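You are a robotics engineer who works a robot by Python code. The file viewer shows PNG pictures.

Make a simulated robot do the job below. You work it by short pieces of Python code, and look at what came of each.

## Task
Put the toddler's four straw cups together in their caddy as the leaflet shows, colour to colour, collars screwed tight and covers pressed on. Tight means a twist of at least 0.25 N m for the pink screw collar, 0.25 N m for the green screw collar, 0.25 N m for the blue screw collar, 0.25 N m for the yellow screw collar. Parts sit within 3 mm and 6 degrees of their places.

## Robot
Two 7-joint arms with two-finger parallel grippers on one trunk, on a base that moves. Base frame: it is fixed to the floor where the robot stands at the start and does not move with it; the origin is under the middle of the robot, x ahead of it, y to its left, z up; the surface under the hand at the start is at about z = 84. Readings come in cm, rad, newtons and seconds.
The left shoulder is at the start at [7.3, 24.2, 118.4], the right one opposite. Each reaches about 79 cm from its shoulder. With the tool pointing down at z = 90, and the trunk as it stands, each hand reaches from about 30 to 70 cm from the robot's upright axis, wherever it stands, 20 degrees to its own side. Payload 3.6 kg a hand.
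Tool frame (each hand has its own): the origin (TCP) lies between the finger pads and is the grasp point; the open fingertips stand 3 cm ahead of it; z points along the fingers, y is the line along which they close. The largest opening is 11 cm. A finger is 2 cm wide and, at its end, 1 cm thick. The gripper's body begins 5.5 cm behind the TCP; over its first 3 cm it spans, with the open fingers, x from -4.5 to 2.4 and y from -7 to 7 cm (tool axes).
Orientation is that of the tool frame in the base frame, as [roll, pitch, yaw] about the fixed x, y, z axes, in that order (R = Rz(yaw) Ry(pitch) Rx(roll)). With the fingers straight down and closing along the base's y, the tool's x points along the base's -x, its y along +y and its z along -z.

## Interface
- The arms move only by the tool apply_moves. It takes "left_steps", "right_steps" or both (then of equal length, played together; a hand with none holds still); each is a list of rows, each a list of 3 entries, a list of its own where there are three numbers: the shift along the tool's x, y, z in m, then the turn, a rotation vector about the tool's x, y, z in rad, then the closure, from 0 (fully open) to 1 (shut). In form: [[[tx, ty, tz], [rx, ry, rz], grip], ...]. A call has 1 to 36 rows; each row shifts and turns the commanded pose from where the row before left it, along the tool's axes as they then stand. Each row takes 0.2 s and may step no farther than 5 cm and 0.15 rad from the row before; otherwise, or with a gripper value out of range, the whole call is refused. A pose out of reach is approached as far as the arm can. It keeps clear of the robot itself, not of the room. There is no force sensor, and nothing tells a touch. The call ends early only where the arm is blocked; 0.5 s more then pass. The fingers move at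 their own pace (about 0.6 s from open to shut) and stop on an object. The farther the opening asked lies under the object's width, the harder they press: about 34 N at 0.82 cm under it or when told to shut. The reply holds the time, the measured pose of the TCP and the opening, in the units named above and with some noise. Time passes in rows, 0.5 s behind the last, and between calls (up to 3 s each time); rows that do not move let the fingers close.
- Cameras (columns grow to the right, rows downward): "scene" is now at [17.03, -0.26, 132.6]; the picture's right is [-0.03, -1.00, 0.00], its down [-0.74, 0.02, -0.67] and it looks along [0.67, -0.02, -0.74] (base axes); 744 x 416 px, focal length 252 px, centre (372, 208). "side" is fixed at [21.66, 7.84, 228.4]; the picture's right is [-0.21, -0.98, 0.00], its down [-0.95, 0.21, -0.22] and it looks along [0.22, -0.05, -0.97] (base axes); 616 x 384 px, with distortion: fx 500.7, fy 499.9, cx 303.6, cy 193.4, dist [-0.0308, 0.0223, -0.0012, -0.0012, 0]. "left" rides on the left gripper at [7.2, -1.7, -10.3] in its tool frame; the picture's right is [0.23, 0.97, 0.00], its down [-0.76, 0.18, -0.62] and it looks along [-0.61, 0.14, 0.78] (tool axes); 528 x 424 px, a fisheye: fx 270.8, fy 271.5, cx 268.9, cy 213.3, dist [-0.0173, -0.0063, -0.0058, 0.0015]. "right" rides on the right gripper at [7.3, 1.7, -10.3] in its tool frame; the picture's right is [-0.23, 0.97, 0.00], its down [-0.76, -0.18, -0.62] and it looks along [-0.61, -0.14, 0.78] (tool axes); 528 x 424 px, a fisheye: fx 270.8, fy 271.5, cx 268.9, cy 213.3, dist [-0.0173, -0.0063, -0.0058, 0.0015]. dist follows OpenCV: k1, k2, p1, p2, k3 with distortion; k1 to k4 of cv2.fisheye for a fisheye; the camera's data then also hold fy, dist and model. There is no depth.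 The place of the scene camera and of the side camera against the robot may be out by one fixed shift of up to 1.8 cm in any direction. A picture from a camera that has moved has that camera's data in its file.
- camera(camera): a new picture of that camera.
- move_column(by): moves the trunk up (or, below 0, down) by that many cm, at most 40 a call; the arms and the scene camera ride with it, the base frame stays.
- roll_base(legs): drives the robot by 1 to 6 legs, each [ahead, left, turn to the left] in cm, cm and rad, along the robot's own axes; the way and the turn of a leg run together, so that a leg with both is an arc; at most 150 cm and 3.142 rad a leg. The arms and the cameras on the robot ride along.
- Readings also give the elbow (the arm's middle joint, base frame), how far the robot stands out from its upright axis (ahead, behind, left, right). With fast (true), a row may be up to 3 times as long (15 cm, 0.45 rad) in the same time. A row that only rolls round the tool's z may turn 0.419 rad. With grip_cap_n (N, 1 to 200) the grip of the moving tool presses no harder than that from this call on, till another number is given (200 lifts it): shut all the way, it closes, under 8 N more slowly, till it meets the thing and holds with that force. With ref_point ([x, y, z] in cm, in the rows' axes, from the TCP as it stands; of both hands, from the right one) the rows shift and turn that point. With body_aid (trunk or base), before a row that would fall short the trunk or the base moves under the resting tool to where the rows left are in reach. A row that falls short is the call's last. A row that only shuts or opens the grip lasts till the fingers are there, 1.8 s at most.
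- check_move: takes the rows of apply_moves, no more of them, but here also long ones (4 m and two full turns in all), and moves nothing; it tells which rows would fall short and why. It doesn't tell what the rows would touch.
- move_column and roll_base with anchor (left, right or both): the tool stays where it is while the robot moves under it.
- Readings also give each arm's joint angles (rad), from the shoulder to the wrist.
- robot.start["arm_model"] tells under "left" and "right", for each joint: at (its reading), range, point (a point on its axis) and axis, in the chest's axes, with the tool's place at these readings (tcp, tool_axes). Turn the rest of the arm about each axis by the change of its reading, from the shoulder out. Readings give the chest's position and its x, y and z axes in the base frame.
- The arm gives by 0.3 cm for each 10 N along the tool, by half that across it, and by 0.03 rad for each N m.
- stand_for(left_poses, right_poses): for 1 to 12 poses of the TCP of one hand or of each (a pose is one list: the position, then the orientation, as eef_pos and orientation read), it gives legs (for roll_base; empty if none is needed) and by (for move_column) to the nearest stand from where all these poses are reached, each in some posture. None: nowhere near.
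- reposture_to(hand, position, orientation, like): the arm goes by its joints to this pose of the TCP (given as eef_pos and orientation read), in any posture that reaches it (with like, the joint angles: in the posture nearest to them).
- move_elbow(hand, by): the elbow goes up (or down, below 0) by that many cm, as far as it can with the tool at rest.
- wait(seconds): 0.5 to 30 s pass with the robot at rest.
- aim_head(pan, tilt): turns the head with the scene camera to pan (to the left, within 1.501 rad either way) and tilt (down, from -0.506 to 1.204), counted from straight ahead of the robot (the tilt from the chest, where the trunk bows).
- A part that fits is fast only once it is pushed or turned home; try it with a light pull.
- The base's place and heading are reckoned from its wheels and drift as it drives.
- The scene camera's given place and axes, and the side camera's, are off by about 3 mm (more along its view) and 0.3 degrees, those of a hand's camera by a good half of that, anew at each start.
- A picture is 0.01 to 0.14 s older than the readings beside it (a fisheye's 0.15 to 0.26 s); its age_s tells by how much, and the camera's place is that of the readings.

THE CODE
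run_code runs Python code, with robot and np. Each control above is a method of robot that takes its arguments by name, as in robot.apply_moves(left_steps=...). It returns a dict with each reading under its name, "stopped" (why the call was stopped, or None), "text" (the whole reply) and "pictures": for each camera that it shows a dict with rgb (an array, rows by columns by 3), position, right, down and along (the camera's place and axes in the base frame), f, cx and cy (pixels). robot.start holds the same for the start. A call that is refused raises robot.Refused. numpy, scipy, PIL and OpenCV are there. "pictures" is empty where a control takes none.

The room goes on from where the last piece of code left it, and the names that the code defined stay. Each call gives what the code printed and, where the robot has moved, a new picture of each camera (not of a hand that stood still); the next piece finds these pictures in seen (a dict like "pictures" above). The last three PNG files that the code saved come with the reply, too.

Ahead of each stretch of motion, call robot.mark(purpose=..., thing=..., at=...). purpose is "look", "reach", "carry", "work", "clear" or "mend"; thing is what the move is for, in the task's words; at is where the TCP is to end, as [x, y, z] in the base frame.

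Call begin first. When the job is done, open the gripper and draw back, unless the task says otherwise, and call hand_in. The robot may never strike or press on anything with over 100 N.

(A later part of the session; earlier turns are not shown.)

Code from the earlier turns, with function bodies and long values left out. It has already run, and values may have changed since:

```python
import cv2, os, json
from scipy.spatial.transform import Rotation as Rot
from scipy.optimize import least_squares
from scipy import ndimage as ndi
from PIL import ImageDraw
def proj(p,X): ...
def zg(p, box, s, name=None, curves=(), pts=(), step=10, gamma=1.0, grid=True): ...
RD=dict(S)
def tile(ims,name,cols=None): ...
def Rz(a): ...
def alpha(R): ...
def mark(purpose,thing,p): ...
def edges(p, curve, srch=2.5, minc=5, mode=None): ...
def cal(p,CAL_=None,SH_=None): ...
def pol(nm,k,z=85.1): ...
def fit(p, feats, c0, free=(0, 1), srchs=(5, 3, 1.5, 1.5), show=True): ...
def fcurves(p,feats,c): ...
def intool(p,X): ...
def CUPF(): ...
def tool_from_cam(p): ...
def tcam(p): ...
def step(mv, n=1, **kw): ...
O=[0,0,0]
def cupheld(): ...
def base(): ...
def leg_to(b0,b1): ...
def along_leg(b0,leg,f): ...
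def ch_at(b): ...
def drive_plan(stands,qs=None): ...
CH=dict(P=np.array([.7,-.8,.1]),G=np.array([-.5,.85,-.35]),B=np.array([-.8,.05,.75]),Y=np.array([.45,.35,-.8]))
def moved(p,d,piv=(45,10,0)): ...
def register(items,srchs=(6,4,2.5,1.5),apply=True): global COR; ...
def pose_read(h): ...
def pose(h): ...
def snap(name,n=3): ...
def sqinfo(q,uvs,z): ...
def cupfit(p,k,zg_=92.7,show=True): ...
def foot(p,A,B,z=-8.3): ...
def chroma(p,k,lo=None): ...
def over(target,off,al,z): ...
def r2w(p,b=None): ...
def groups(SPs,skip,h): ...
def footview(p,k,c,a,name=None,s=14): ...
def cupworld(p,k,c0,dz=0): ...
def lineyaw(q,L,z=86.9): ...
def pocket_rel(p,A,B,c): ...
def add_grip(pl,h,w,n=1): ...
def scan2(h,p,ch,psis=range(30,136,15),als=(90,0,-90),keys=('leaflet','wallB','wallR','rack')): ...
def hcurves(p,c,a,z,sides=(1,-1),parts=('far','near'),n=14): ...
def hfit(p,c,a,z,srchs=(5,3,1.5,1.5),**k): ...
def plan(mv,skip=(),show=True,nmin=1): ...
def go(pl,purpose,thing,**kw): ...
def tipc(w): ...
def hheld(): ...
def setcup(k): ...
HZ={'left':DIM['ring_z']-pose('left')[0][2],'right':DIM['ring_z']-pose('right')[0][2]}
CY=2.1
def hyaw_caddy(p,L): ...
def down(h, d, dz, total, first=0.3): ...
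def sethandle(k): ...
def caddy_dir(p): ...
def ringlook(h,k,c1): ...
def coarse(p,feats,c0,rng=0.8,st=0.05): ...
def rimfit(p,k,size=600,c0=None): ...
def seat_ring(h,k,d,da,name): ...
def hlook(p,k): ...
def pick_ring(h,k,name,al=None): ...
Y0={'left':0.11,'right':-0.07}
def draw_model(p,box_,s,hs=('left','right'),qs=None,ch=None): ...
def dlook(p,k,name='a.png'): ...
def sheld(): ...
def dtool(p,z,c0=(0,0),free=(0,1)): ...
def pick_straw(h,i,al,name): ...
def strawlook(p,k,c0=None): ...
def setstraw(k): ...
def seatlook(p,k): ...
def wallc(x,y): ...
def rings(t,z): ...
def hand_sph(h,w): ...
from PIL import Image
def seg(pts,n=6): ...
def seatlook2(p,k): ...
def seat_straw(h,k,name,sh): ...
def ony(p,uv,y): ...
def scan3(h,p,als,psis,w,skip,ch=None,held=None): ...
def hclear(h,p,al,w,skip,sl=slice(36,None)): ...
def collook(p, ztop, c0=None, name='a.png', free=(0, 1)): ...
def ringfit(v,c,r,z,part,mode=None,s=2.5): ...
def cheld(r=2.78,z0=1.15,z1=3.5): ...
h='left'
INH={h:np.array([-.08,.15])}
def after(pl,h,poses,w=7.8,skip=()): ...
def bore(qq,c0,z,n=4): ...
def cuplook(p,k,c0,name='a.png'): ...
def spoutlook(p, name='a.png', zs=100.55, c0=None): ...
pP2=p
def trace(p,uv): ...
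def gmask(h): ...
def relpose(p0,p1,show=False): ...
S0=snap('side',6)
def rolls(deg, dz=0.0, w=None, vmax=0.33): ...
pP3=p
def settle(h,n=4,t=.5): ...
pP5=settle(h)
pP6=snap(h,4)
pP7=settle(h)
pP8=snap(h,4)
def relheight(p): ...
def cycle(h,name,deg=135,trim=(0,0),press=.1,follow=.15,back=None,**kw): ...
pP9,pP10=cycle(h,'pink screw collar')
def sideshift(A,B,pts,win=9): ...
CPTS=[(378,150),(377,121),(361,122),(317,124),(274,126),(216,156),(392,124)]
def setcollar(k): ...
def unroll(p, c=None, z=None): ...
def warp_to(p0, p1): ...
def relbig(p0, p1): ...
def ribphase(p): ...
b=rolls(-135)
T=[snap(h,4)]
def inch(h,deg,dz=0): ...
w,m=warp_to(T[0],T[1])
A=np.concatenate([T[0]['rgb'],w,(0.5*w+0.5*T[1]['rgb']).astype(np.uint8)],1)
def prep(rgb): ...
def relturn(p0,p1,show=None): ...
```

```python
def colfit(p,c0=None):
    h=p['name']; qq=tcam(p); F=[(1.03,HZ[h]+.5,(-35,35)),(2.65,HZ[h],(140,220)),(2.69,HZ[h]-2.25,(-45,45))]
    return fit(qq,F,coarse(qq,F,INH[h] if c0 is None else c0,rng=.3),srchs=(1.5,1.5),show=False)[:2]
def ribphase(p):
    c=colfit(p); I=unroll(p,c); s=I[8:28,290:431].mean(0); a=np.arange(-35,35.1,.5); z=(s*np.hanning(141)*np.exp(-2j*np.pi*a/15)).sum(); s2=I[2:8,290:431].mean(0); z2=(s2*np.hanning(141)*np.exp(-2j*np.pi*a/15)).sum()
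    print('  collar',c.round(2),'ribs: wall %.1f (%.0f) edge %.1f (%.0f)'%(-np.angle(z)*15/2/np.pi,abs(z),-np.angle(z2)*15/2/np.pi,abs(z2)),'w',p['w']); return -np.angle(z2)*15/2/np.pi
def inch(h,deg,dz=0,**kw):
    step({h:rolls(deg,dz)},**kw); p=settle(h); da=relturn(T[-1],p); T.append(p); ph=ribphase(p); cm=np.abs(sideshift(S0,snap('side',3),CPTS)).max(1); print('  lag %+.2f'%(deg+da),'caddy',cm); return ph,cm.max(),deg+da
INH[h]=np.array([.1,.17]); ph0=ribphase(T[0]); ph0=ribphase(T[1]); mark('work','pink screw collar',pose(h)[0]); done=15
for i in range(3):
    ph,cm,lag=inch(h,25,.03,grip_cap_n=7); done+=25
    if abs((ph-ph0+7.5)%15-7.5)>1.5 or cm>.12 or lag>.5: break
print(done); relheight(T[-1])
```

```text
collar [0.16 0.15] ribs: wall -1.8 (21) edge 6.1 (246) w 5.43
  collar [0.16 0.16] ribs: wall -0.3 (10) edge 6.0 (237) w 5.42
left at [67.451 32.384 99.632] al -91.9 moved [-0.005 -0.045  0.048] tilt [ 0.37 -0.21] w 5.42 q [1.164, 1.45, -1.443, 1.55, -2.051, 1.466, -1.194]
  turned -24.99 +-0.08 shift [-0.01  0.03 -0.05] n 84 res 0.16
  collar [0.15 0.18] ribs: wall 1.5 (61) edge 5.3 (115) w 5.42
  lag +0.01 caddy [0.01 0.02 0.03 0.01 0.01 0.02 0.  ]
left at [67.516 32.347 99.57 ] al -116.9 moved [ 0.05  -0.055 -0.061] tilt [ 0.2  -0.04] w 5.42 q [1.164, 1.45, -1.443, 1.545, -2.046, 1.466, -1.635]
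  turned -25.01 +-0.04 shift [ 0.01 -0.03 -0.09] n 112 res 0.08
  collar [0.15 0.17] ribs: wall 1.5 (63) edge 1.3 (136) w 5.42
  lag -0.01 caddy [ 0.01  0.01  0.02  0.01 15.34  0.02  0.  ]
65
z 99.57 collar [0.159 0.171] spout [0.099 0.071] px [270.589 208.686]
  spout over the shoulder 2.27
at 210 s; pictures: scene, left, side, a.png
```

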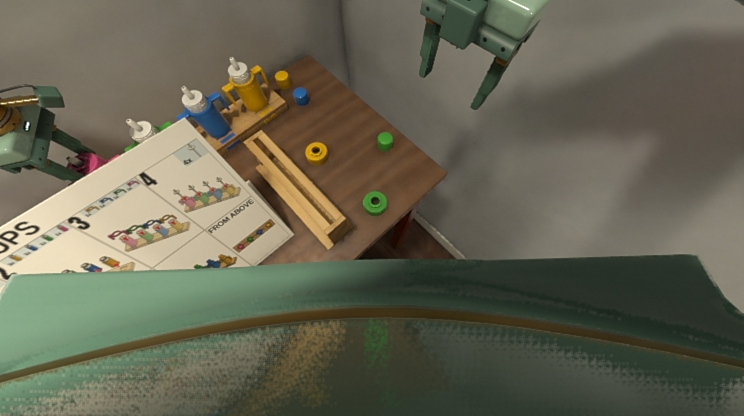

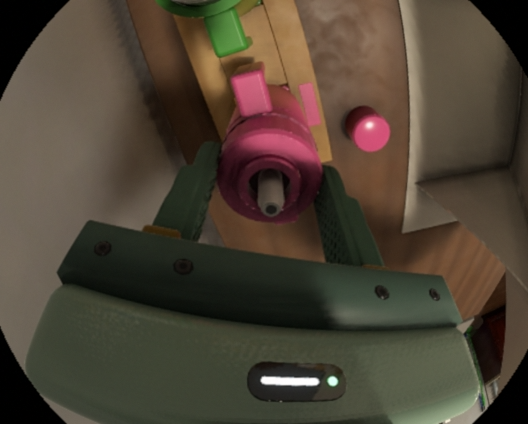

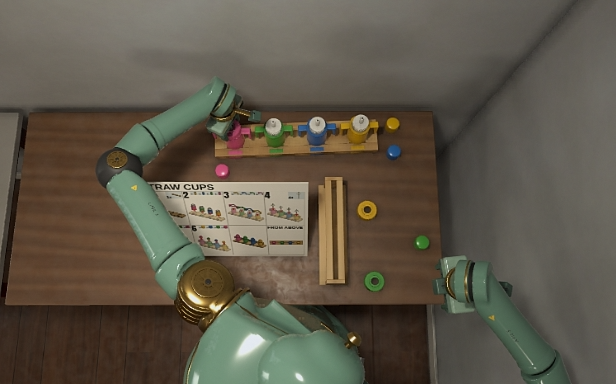

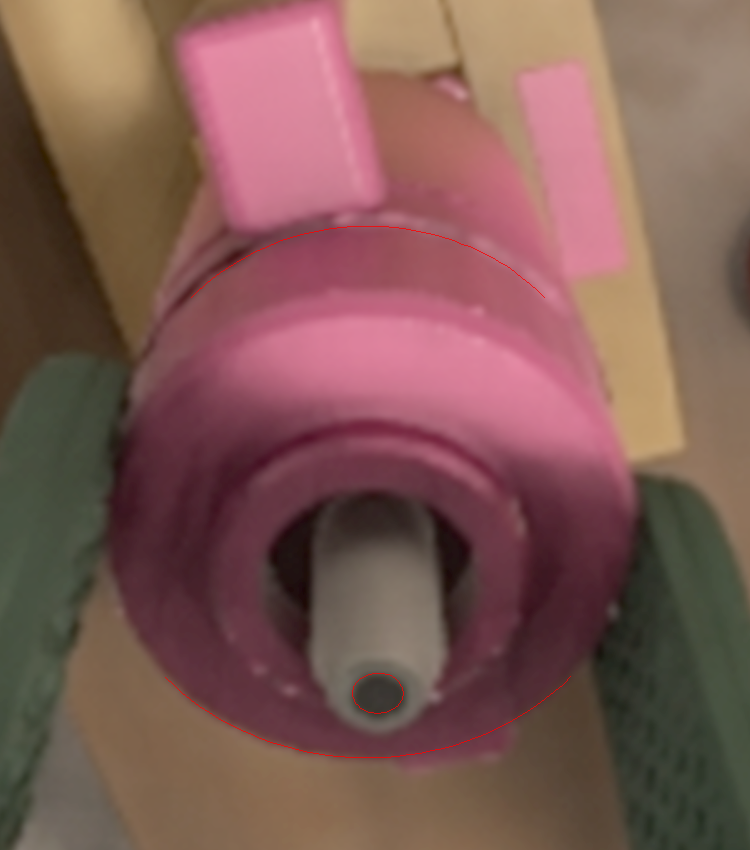

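```python
CPTS=[(378,150),(377,121),(361,122),(317,124),(392,124)]
w0=RD[h+'_gripper_width']
for i in range(2):
    ph,cm,lag=inch(h,35,.04); done+=35
    if abs(RD[h+'_gripper_width']-w0)>.04 or cm>.12 or lag>.35: break
print(done); relheight(T[-1])
```

```text
left at [67.493 32.418 99.532] al -151.7 moved [-0.038  0.053 -0.036] tilt [ 0.45 -0.28] w 5.42 q [1.164, 1.452, -1.445, 1.552, -2.053, 1.463, -2.234]
  turned -34.92 +-0.04 shift [ 0.    0.04 -0.08] n 45 res 0.09
  collar [0.15 0.17] ribs: wall 1.9 (50) edge -1.3 (4) w 5.42
  lag +0.08 caddy [0.01 0.02 0.02 0.02 0.  ]
left at [67.429 32.495 99.457] al 173.3 moved [-0.072  0.091 -0.066] tilt [ 0.56 -0.29] w 5.42 q [1.164, 1.45, -1.447, 1.55, -2.054, 1.464, -2.845]
  turned -35.05 +-0.04 shift [ 0.05  0.04 -0.04] n 26 res 0.08
  collar [0.15 0.18] ribs: wall 0.3 (31) edge 4.1 (64) w 5.42
  lag -0.05 caddy [0.01 0.02 0.03 0.02 0.  ]
135
z 99.46 collar [0.153 0.182] spout [0.113 0.162] px [268.637 209.668]
  spout over the shoulder 2.33
at 213 s; pictures: scene, left, side, a.png
```

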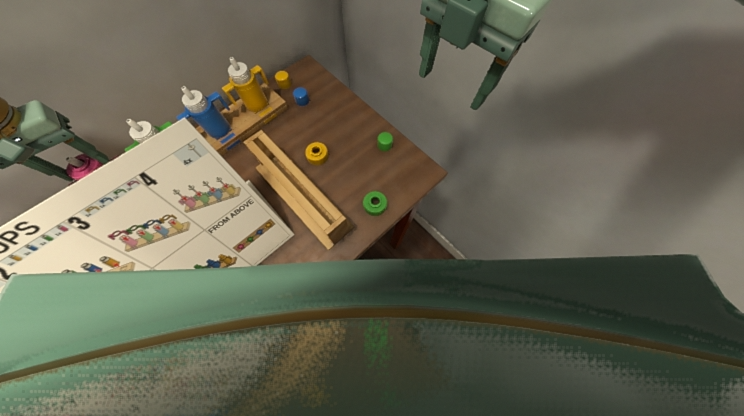

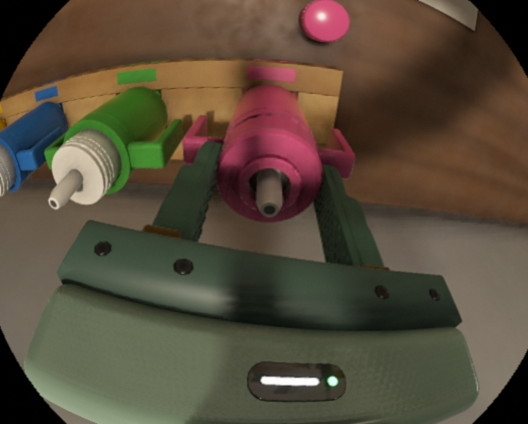

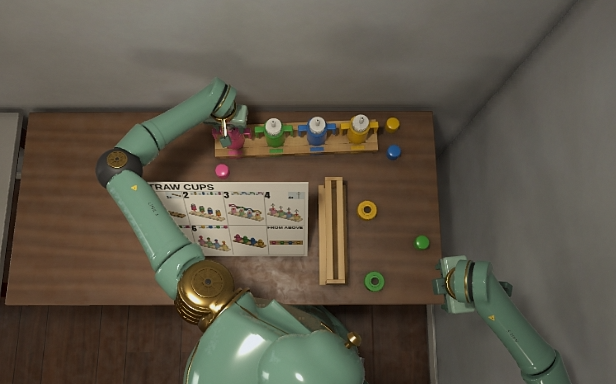

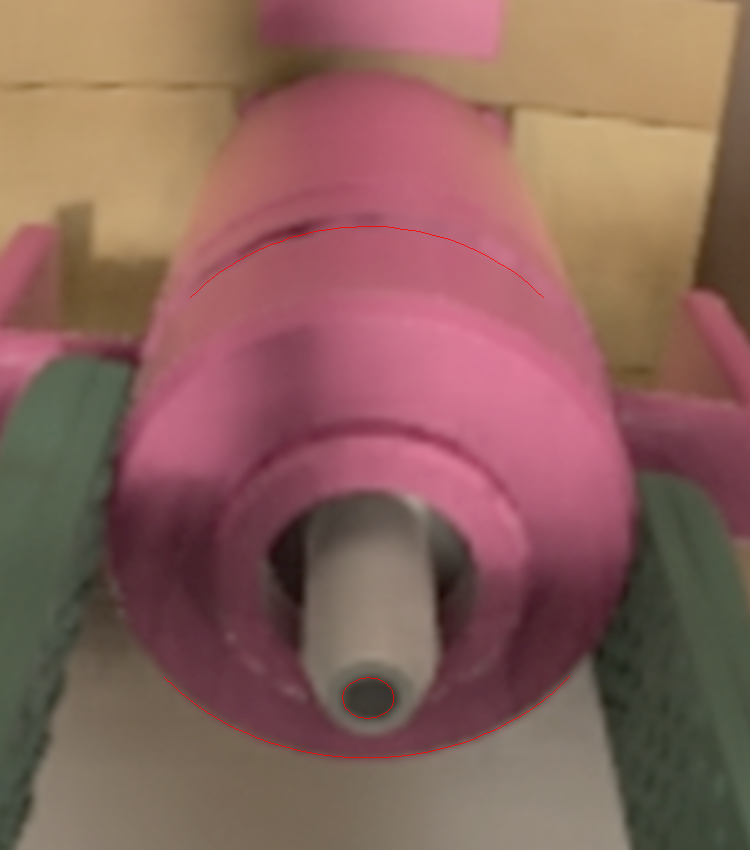

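```python
pP11=T[-1]; step({h:[([0,0,-.12],O,6.6)]}); pP12=snap(h,4); relturn(pP11,pP12); relturn(pP10,pP12); relturn(pP9,pP11); relheight(pP12)
tile([zg(tcam(x),(215,85,325,235),4,gamma=.65,grid=False) for x in(pP5,pP8,pP10,pP12)],'b.png',4)
```

```text
left at [67.417 32.428 99.407] al 173.2 moved [-0.017 -0.068 -0.049] tilt [0.32 0.03] w 6.63 q [1.164, 1.449, -1.447, 1.546, -2.046, 1.464, -2.852]
  turned -0.09 +-0.02 shift [ 0.   -0.06 -0.06] n 52 res 0.09
  turned 0.42 +-0.02 shift [-0.01 -0.17 -0.16] n 51 res 0.06
  turned 0.04 +-0.01 shift [-0.04 -0.06 -0.16] n 47 res 0.04
z 99.41 collar [0.069 0.177] spout [-0.031 -0.003] px [271.585 213.588]
  spout over the shoulder 2.50
at 214 s; pictures: scene, left, side, a.png, b.png
```

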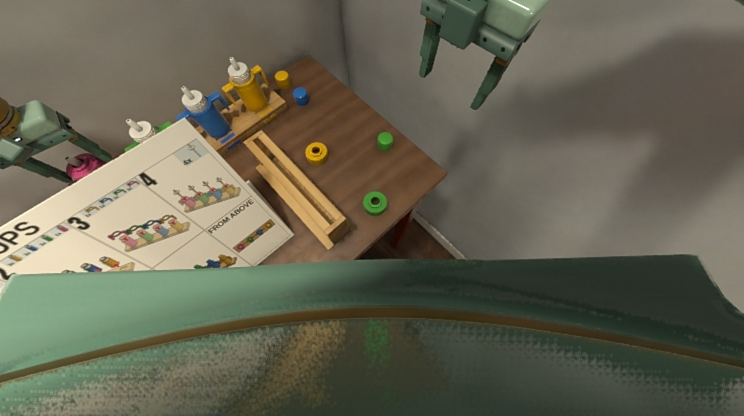

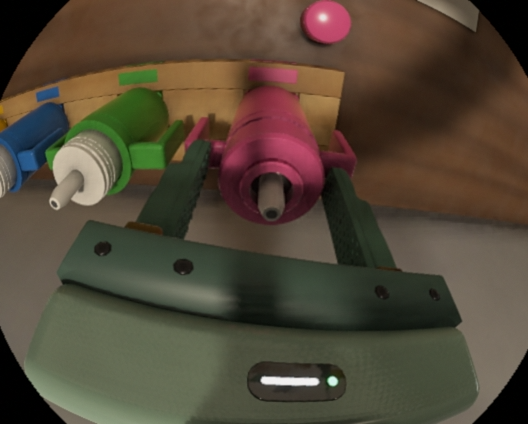

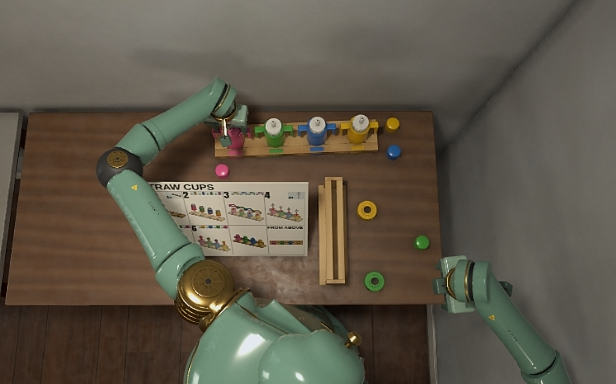

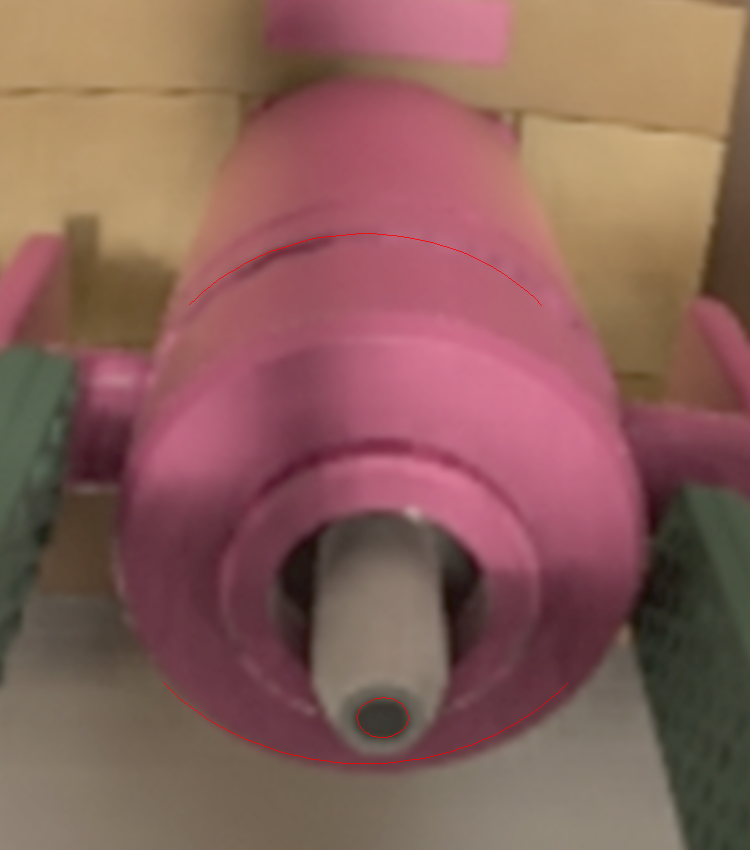

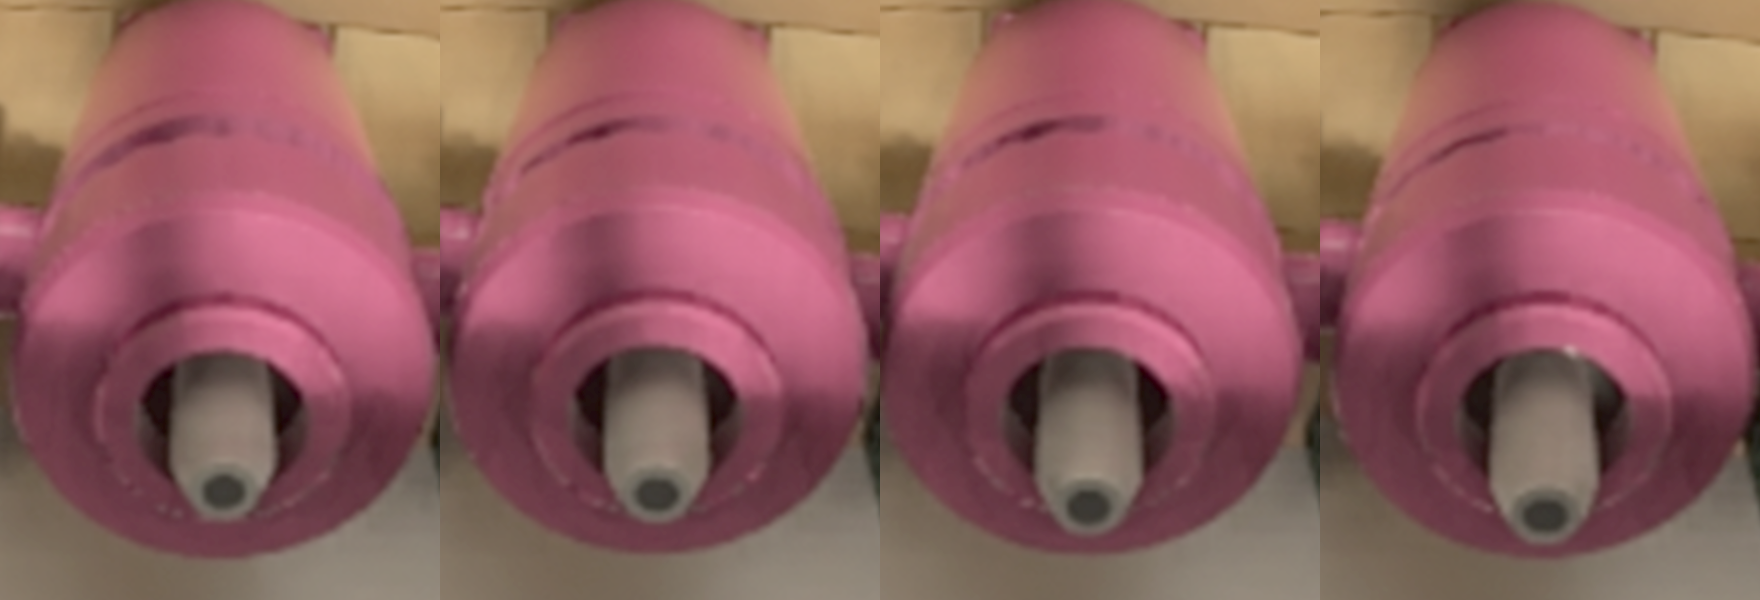

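```python
mark('work','pink screw collar',pose(h)[0]); b=rolls(-135); b[0]=([0,.06,0],b[0][1],None)
r=step({h:b+[(O,O,0)]},grip_cap_n=8); T=[snap(h,4)]; ribphase(T[0]); w0=RD[h+'_gripper_width']; done=0; LG=0
for deg,dz in((25,.1),(25,.03),(25,.03),(25,.03),(25,.03)):
    ph,cm,lag=inch(h,deg,dz); done+=deg; LG+=lag
    if abs(RD[h+'_gripper_width']-w0)>.04 or cm>.12 or LG>.45: break
print(done,LG); relheight(T[-1])
```

```text
left at [67.482 32.497 99.471] al -52.1 moved [0.064 0.069 0.065] tilt [-0.07 -0.31] w 5.53 q [1.026, 1.452, -1.293, 1.55, -2.065, 1.473, -0.508]
  collar [0.17 0.15] ribs: wall -1.0 (14) edge 6.3 (237) w 5.53
left at [67.476 32.512 99.446] al -76.6 moved [-0.006  0.016 -0.025] tilt [ 0.06 -0.33] w 5.53 q [1.028, 1.452, -1.297, 1.55, -2.066, 1.473, -0.935]
  turned -24.74 +-0.10 shift [-0.04 -0.01 -0.09] n 65 res 0.27
  collar [0.24 0.15] ribs: wall -0.0 (25) edge 5.9 (162) w 5.52
  lag +0.26 caddy [0.01 0.02 0.02 0.02 0.  ]
left at [67.5  32.38 99.42] al -102.0 moved [ 0.017 -0.132 -0.023] tilt [ 0.28 -0.45] w 5.45 q [1.031, 1.45, -1.3, 1.552, -2.072, 1.473, -1.372]
  turned -25.33 +-0.06 shift [-0.04  0.05 -0.12] n 84 res 0.11
  collar [0.08 0.15] ribs: wall -3.2 (52) edge -5.7 (32) w 5.43
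  lag -0.33 caddy [0.01 0.02 0.02 0.02 0.  ]
50 -0.07430288889335301
z 99.40 collar [0.11  0.152] spout [0.01  0.072] px [270.119 212.601]
  spout over the shoulder 2.47
at 220 s; pictures: scene, left, side, a.png
```

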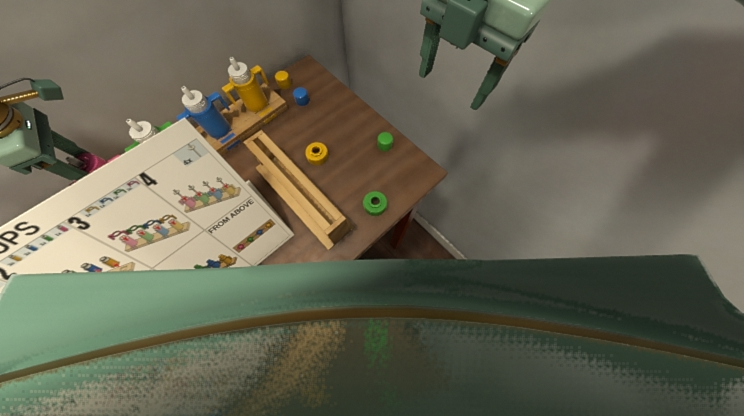

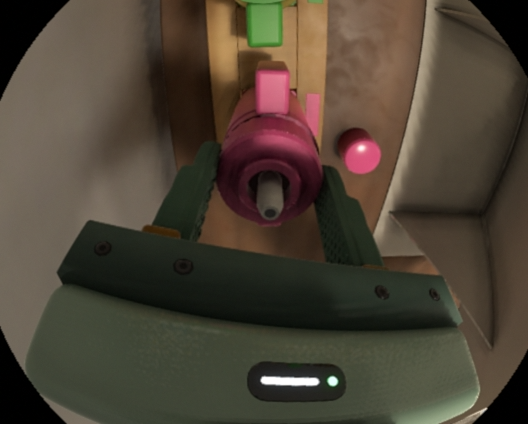

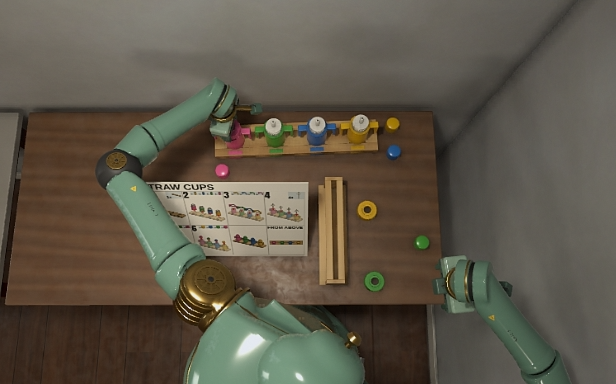

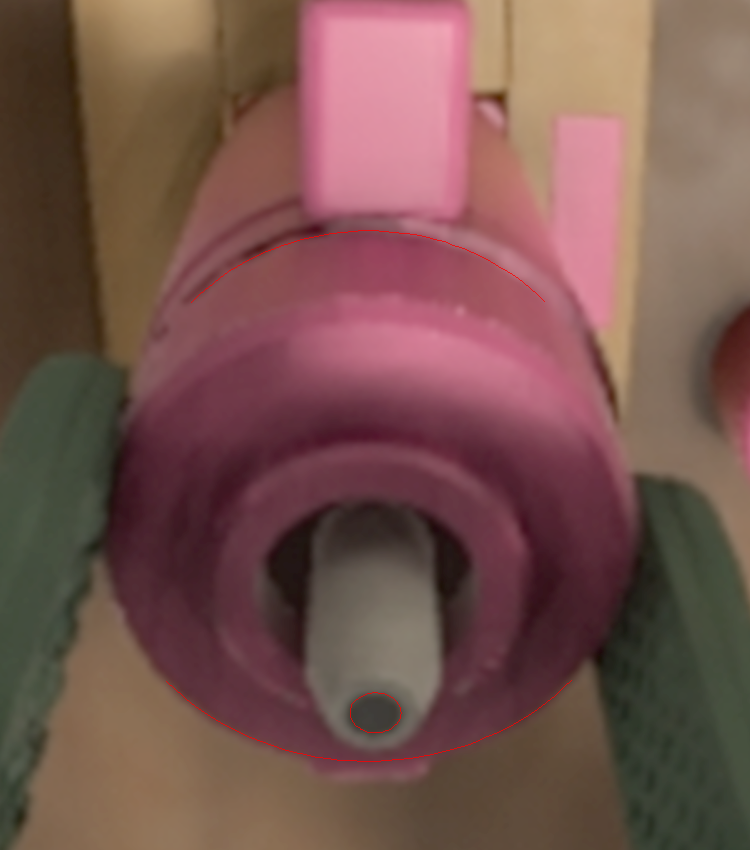

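```python
ph,cm,lag=inch(h,8,0); LG+=lag; done+=8; print(LG); relheight(T[-1])
```

```text
left at [67.449 32.452 99.404] al -109.3 moved [-0.045  0.063 -0.   ] tilt [ 0.09 -0.28] w 5.48 q [1.03, 1.45, -1.302, 1.548, -2.065, 1.471, -1.504]
  turned -7.51 +-0.03 shift [ 0.03  0.01 -0.14] n 112 res 0.07
  collar [0.06 0.15] ribs: wall 3.2 (69) edge 2.0 (126) w 5.47
  lag +0.49 caddy [0.03 0.02 0.02 0.02 0.  ]
0.412301960222365
z 99.41 collar [0.106 0.158] spout [-0.014  0.078] px [269.863 212.938]
  spout over the shoulder 2.49
at 222 s; pictures: scene, left, side, a.png
```

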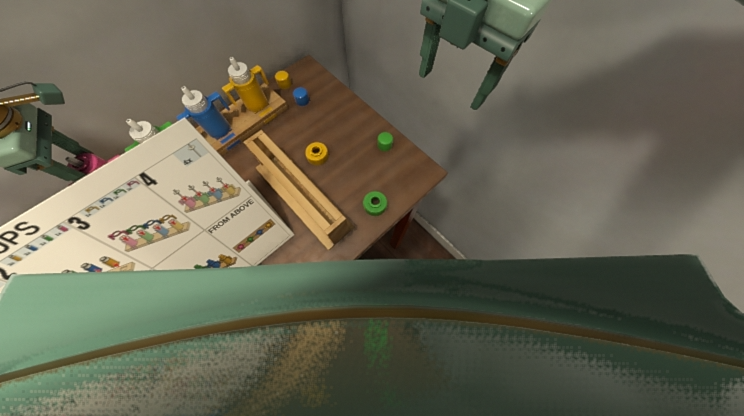

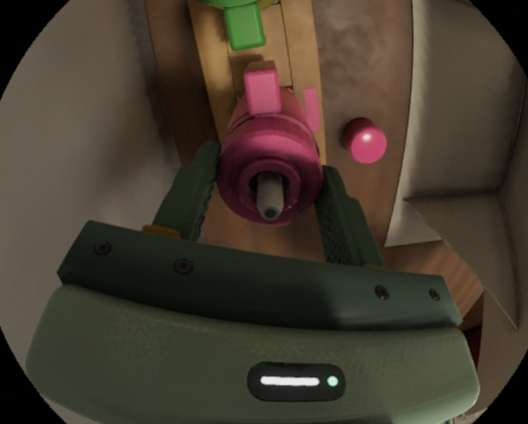

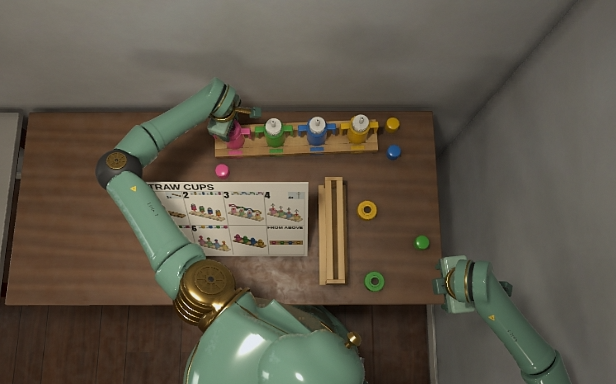

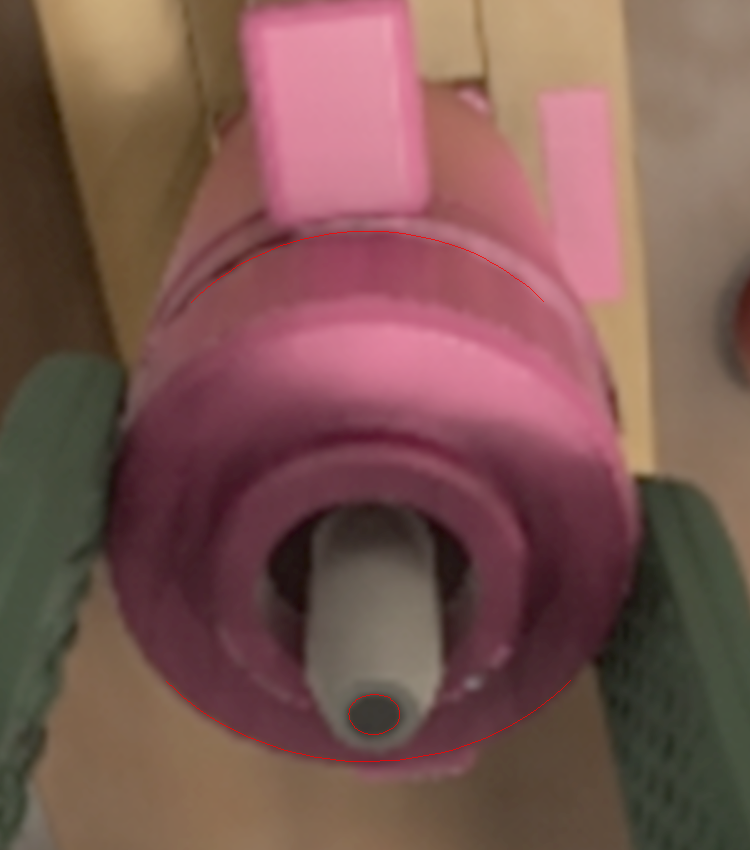

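```python
ph,cm,lag=inch(h,8,0.08,grip_cap_n=17); LG+=lag; done+=8; print(LG); relheight(T[-1])
```

```text
left at [67.476 32.424 99.375] al -116.5 moved [ 0.002 -0.045 -0.033] tilt [ 0.11 -0.37] w 5.53 q [1.031, 1.45, -1.302, 1.548, -2.066, 1.47, -1.63]
  turned -7.28 +-0.03 shift [-0.   -0.01 -0.12] n 98 res 0.08
  collar [0.08 0.15] ribs: wall -6.8 (89) edge 6.2 (213) w 5.5
  lag +0.72 caddy [0.03 0.03 0.03 0.02 0.01]
1.1351146554473512
z 99.35 collar [0.125 0.156] spout [0.025 0.076] px [270.115 213.036]
  spout over the shoulder 2.52
at 223 s; pictures: scene, left, side, a.png
```

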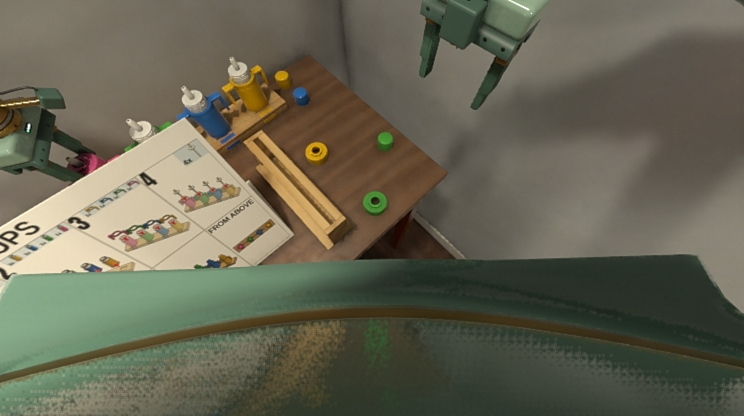

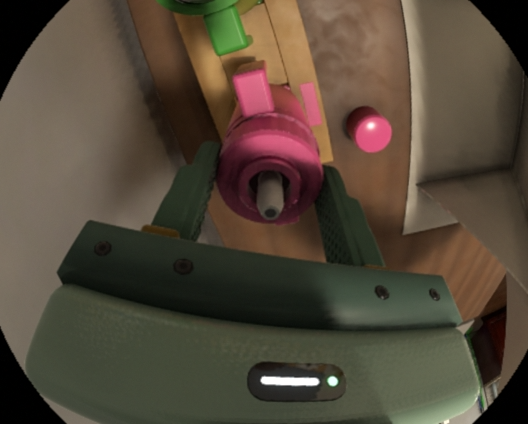

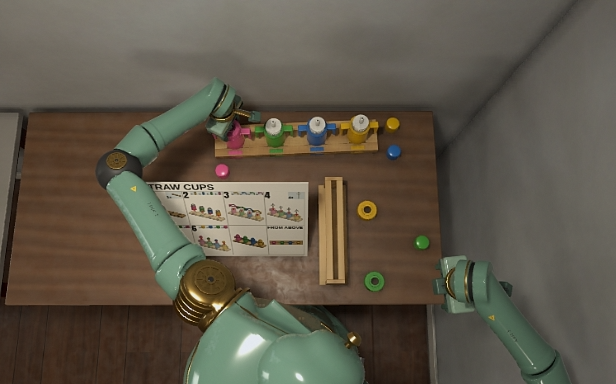

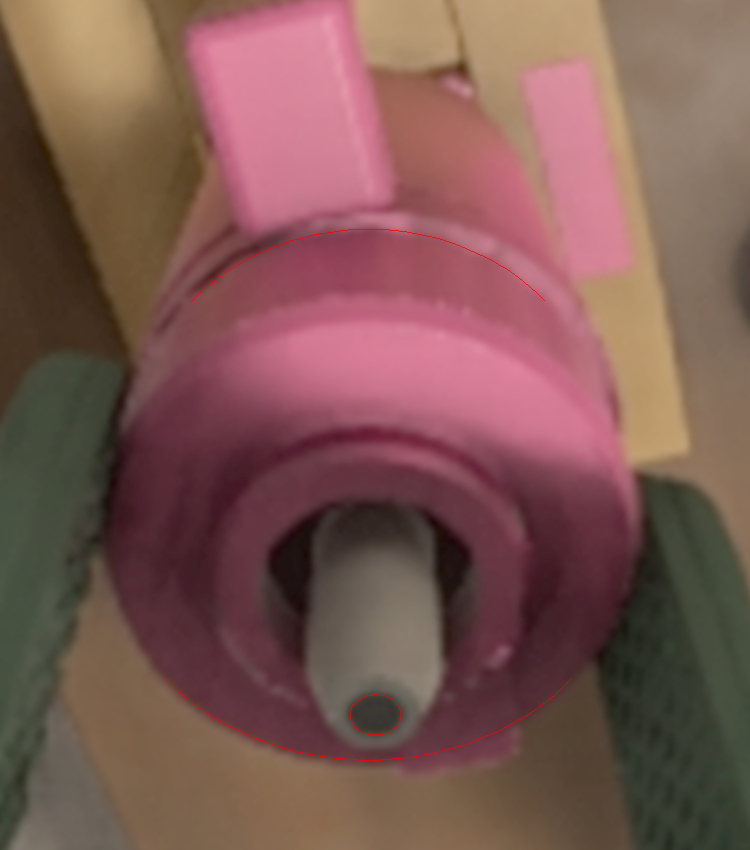

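```python
mark('clear','pink screw collar',pose(h)[0]); step({h:[([0,0,-.1],O,6.8)]}); pP13=snap(h,4); x=relturn(T[-1],pP13); print('spring-back Nm',-np.radians(x)/.03); relheight(pP13)
q=cal(pP13)
tile([zg(q,(180,0,400,240),4,gamma=.7,grid=False)],'b.png',1)
```

```text
left at [67.374 32.433 99.437] al -117.7 moved [-0.097 -0.001  0.083] tilt [ 0.17 -0.3 ] w 6.82 q [1.033, 1.449, -1.302, 1.55, -2.07, 1.477, -1.649]
  turned -0.86 +-0.01 shift [-0.02 -0.12  0.03] n 115 res 0.05
spring-back Nm 0.5004137649943625
z 99.44 collar [-0.034  0.184] spout [-0.174  0.144] px [267.554 215.049]
  spout over the shoulder 2.47
at 224 s; pictures: scene, left, side, a.png, b.png
```

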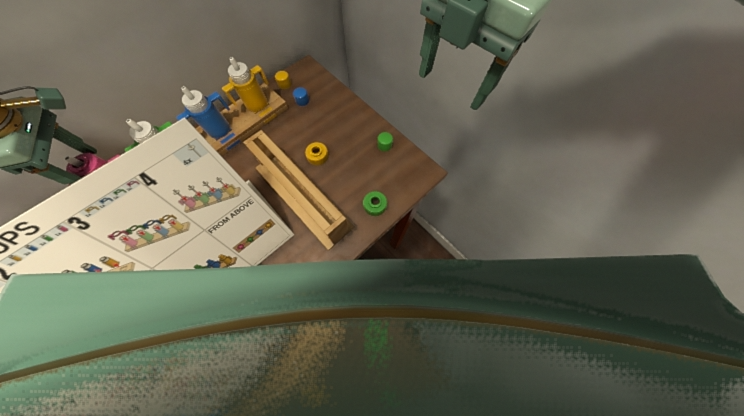

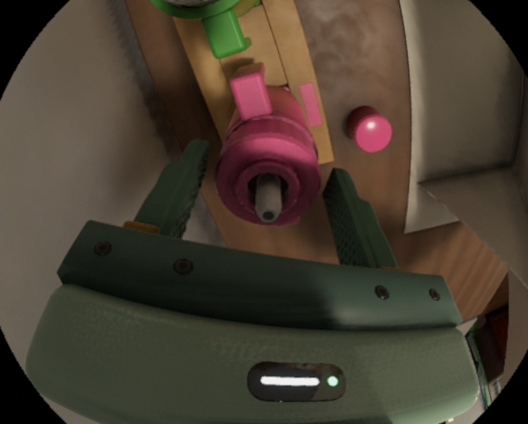

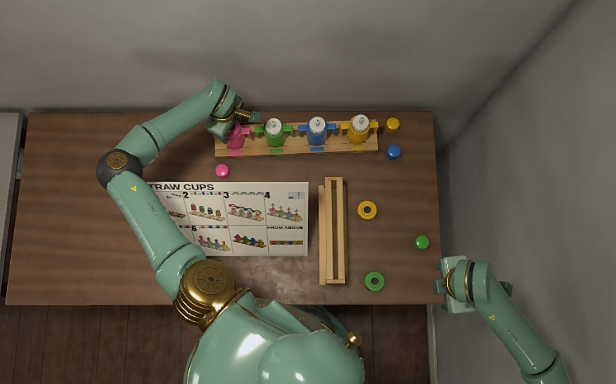

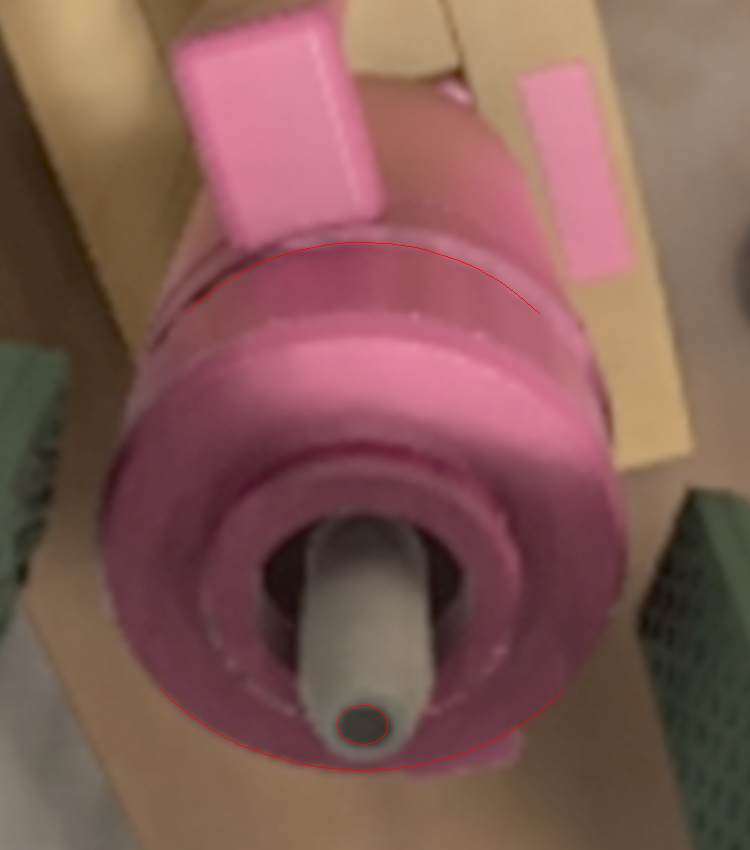

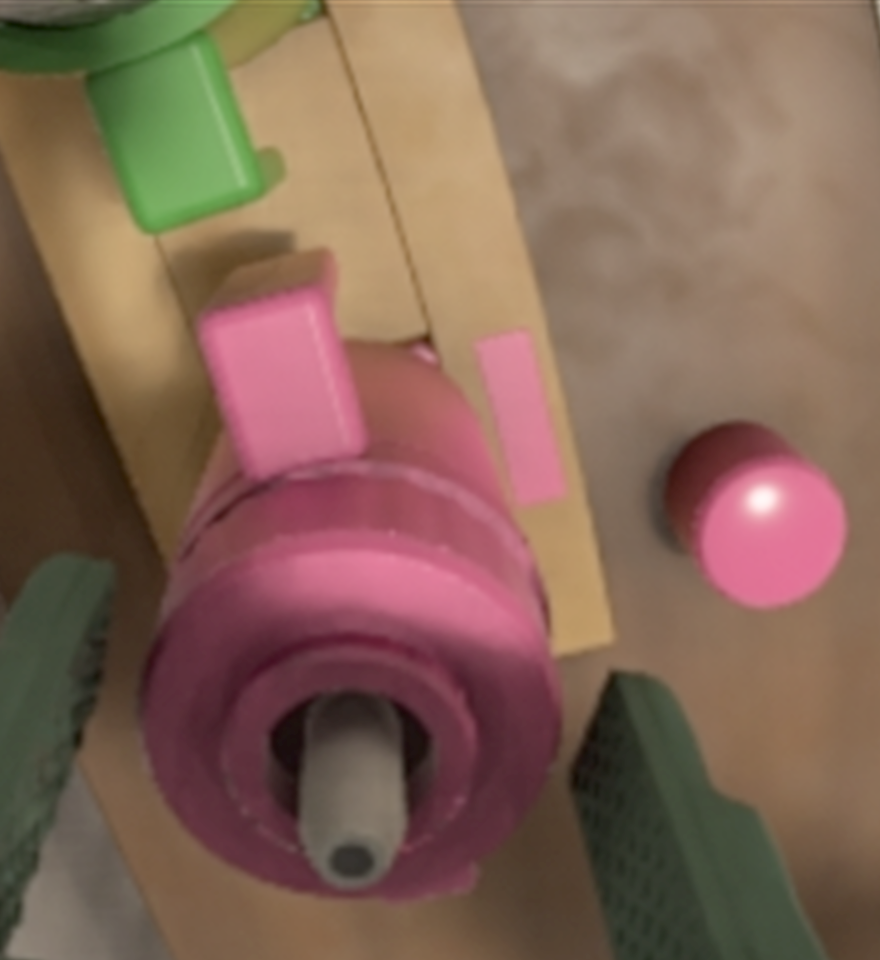

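```python
def armyaw(p,k,c=None,name='a.png',sides=None):
    # direction of the handle arm nearest the camera, about the collar's axis, against the caddy's edge
    h=p['name']; t,R=p['tool']; al=alpha(R); qq=tcam(p); z=95.76-t[2]; c=colfit(p,(0,Y0[h])) if c is None else c
    a0=np.radians(CY+90-al); a0=(a0+np.pi/2)%np.pi-np.pi/2; x=np.array([a0,0.,0.])
    def L(x,s): u=np.linspace(3.3,5.0,14); return np.c_[u,np.full(14,s*(.85+x[1])+x[2]),np.zeros(14)]@Rz(x[0]).T+[c[0],c[1],z]
    for sr in(4,2.5,1.5):
        E=[(s,)+edges(qq,L(x,s),sr) for s in(1,-1)]
        f=lambda y: np.concatenate([((proj(qq,L(y,s)[i])-e)*n).sum(1) for s,e,n,g,i in E]+[[y[2]*8,y[1]*2]])
        x=least_squares(f,x,loss='cauchy',f_scale=.6).x
    cd=caddy_dir(p); print('  arm %.1f deg, half width %.2f, side %.2f -> against the caddy %.1f, world %.1f'%(np.degrees(x[0]),.85+x[1],x[2],np.degrees(x[0])-cd,(np.degrees(x[0])+al)%180-90))
    return zg(qq,(195,40,345,240),4,name,curves=[L(x,1),L(x,-1)],gamma=.7,grid=False)
ims=[armyaw(x,'P') for x in(T[2],T[-1],pP13)]; tile(ims,'a.png',3)
```

```text
caddy in tool: side 0.16 halfwidth 4.78 dir 13.9  res 0.1
  arm 10.4 deg, half width 0.67, side 0.01 -> against the caddy -3.5, world -1.6
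  caddy in tool: side 0.15 halfwidth 4.78 dir 28.6  res 0.1
  arm 27.3 deg, half width 0.88, side -0.02 -> against the caddy -1.3, world 0.6
  caddy in tool: side 0.19 halfwidth 4.79 dir 29.5  res 0.1
  arm 28.8 deg, half width 1.00, side -0.00 -> against the caddy -0.7, world 1.1
at 224 s; pictures: a.png
```

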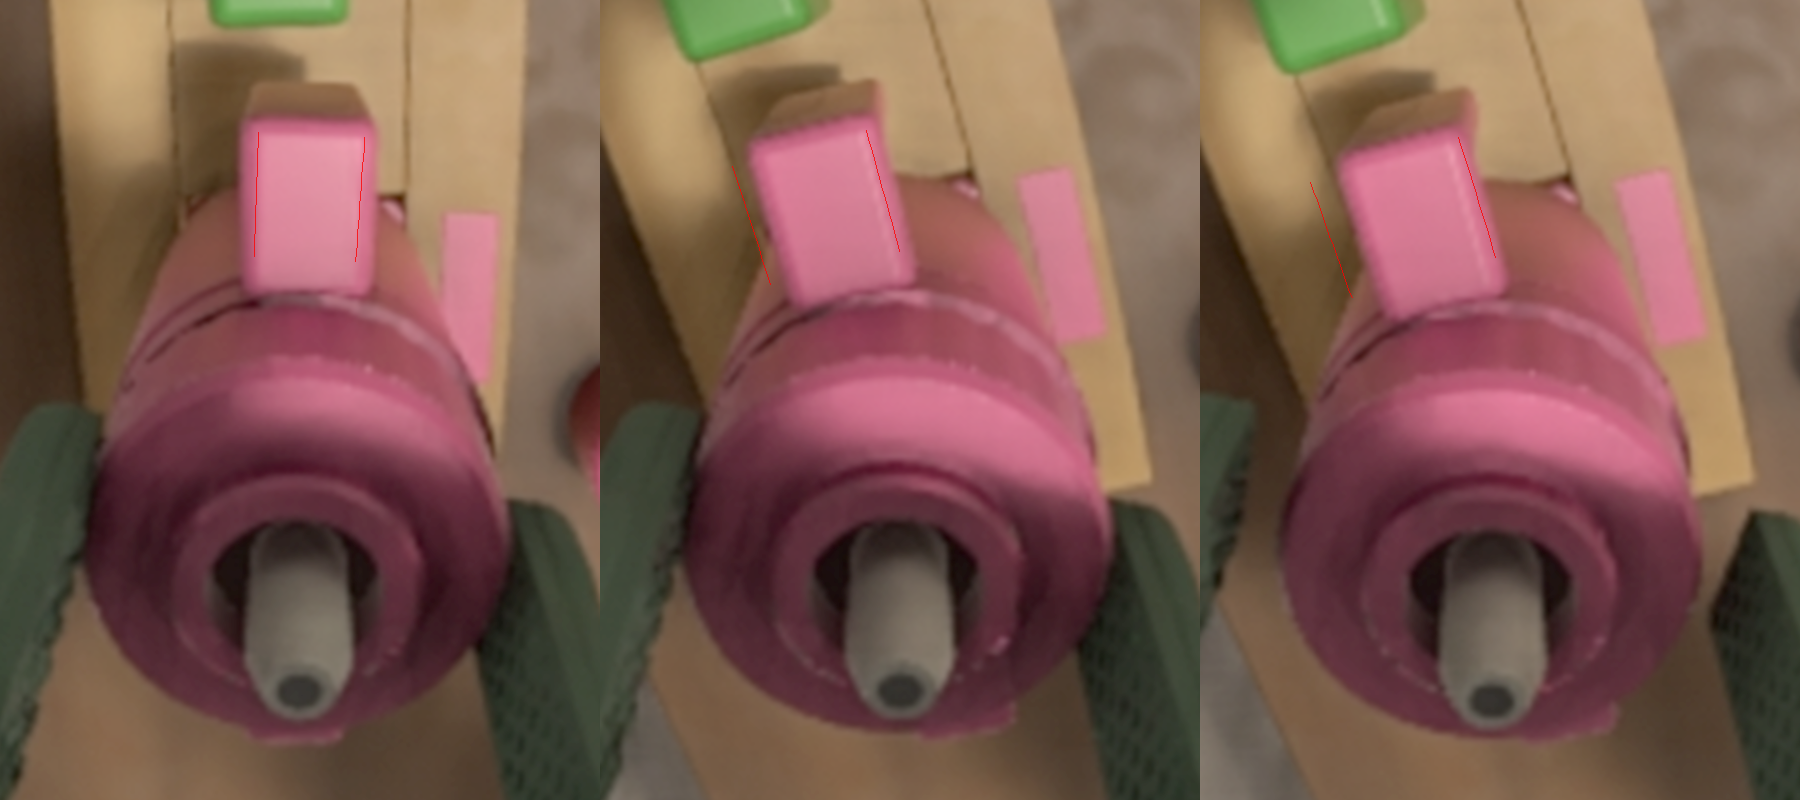

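```python
print(CH)
def topview(p,z,c,half=7,s=60,gamma=.7):
    # the picture laid onto a level plane, in level tool axes (x up, y left)
    qq=tcam(p); u=np.arange(-half,half,1/s); XX,YY=np.meshgrid(-u,-u,indexing='ij'); U=proj(qq,np.c_[c[0]+XX.ravel(),c[1]+YY.ravel(),np.full(XX.size,z)]).reshape(len(u),len(u),2).astype(np.float32)
    im=cv2.remap(p['rgb'],U[...,0],U[...,1],cv2.INTER_CUBIC); return (255*(im/255.)**gamma).astype(np.uint8)
def armview(p,k,c=None,cd=None,z=95.65):
    h=p['name']; t,R=p['tool']; c=colfit(p,(0,Y0[h])) if c is None else c; cd=caddy_dir(p) if cd is None else cd; s=60; im=topview(p,z-t[2],c); n=im.shape[0]//2
    M=cv2.getRotationMatrix2D((n,n),-cd,1); im=cv2.warpAffine(im,M,im.shape[:2][::-1]); im=Image.fromarray(im); d=ImageDraw.Draw(im)
    for y in(-.9,0,.9): d.line([(n+y*s,0),(n+y*s,2*n)],fill=(0,255,255))
    for a in(-6,-3,3,6): d.line([(n-5.45*s*np.sin(np.radians(a)),n-5.45*s),(n-5.8*s*np.sin(np.radians(a)),n-5.8*s)],fill=(255,255,0))
    d.ellipse([n-2.87*s,n-2.87*s,n+2.87*s,n+2.87*s],outline=(255,0,0)); return im.crop((n-220,0,n+220,2*n))
ims=[armview(x,'P') for x in(T[2],T[-1],pP13)]; tile(ims,'a.png',3)
```

```text
{'P': array([ 0.7, -0.8,  0.1]), 'G': array([-0.5 ,  0.85, -0.35]), 'B': array([-0.8 ,  0.05,  0.75]), 'Y': array([ 0.45,  0.35, -0.8 ])}
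  caddy in tool: side 0.16 halfwidth 4.78 dir 13.9  res 0.1
  caddy in tool: side 0.15 halfwidth 4.78 dir 28.6  res 0.1
  caddy in tool: side 0.19 halfwidth 4.79 dir 29.5  res 0.1
at 224 s; pictures: a.png
```

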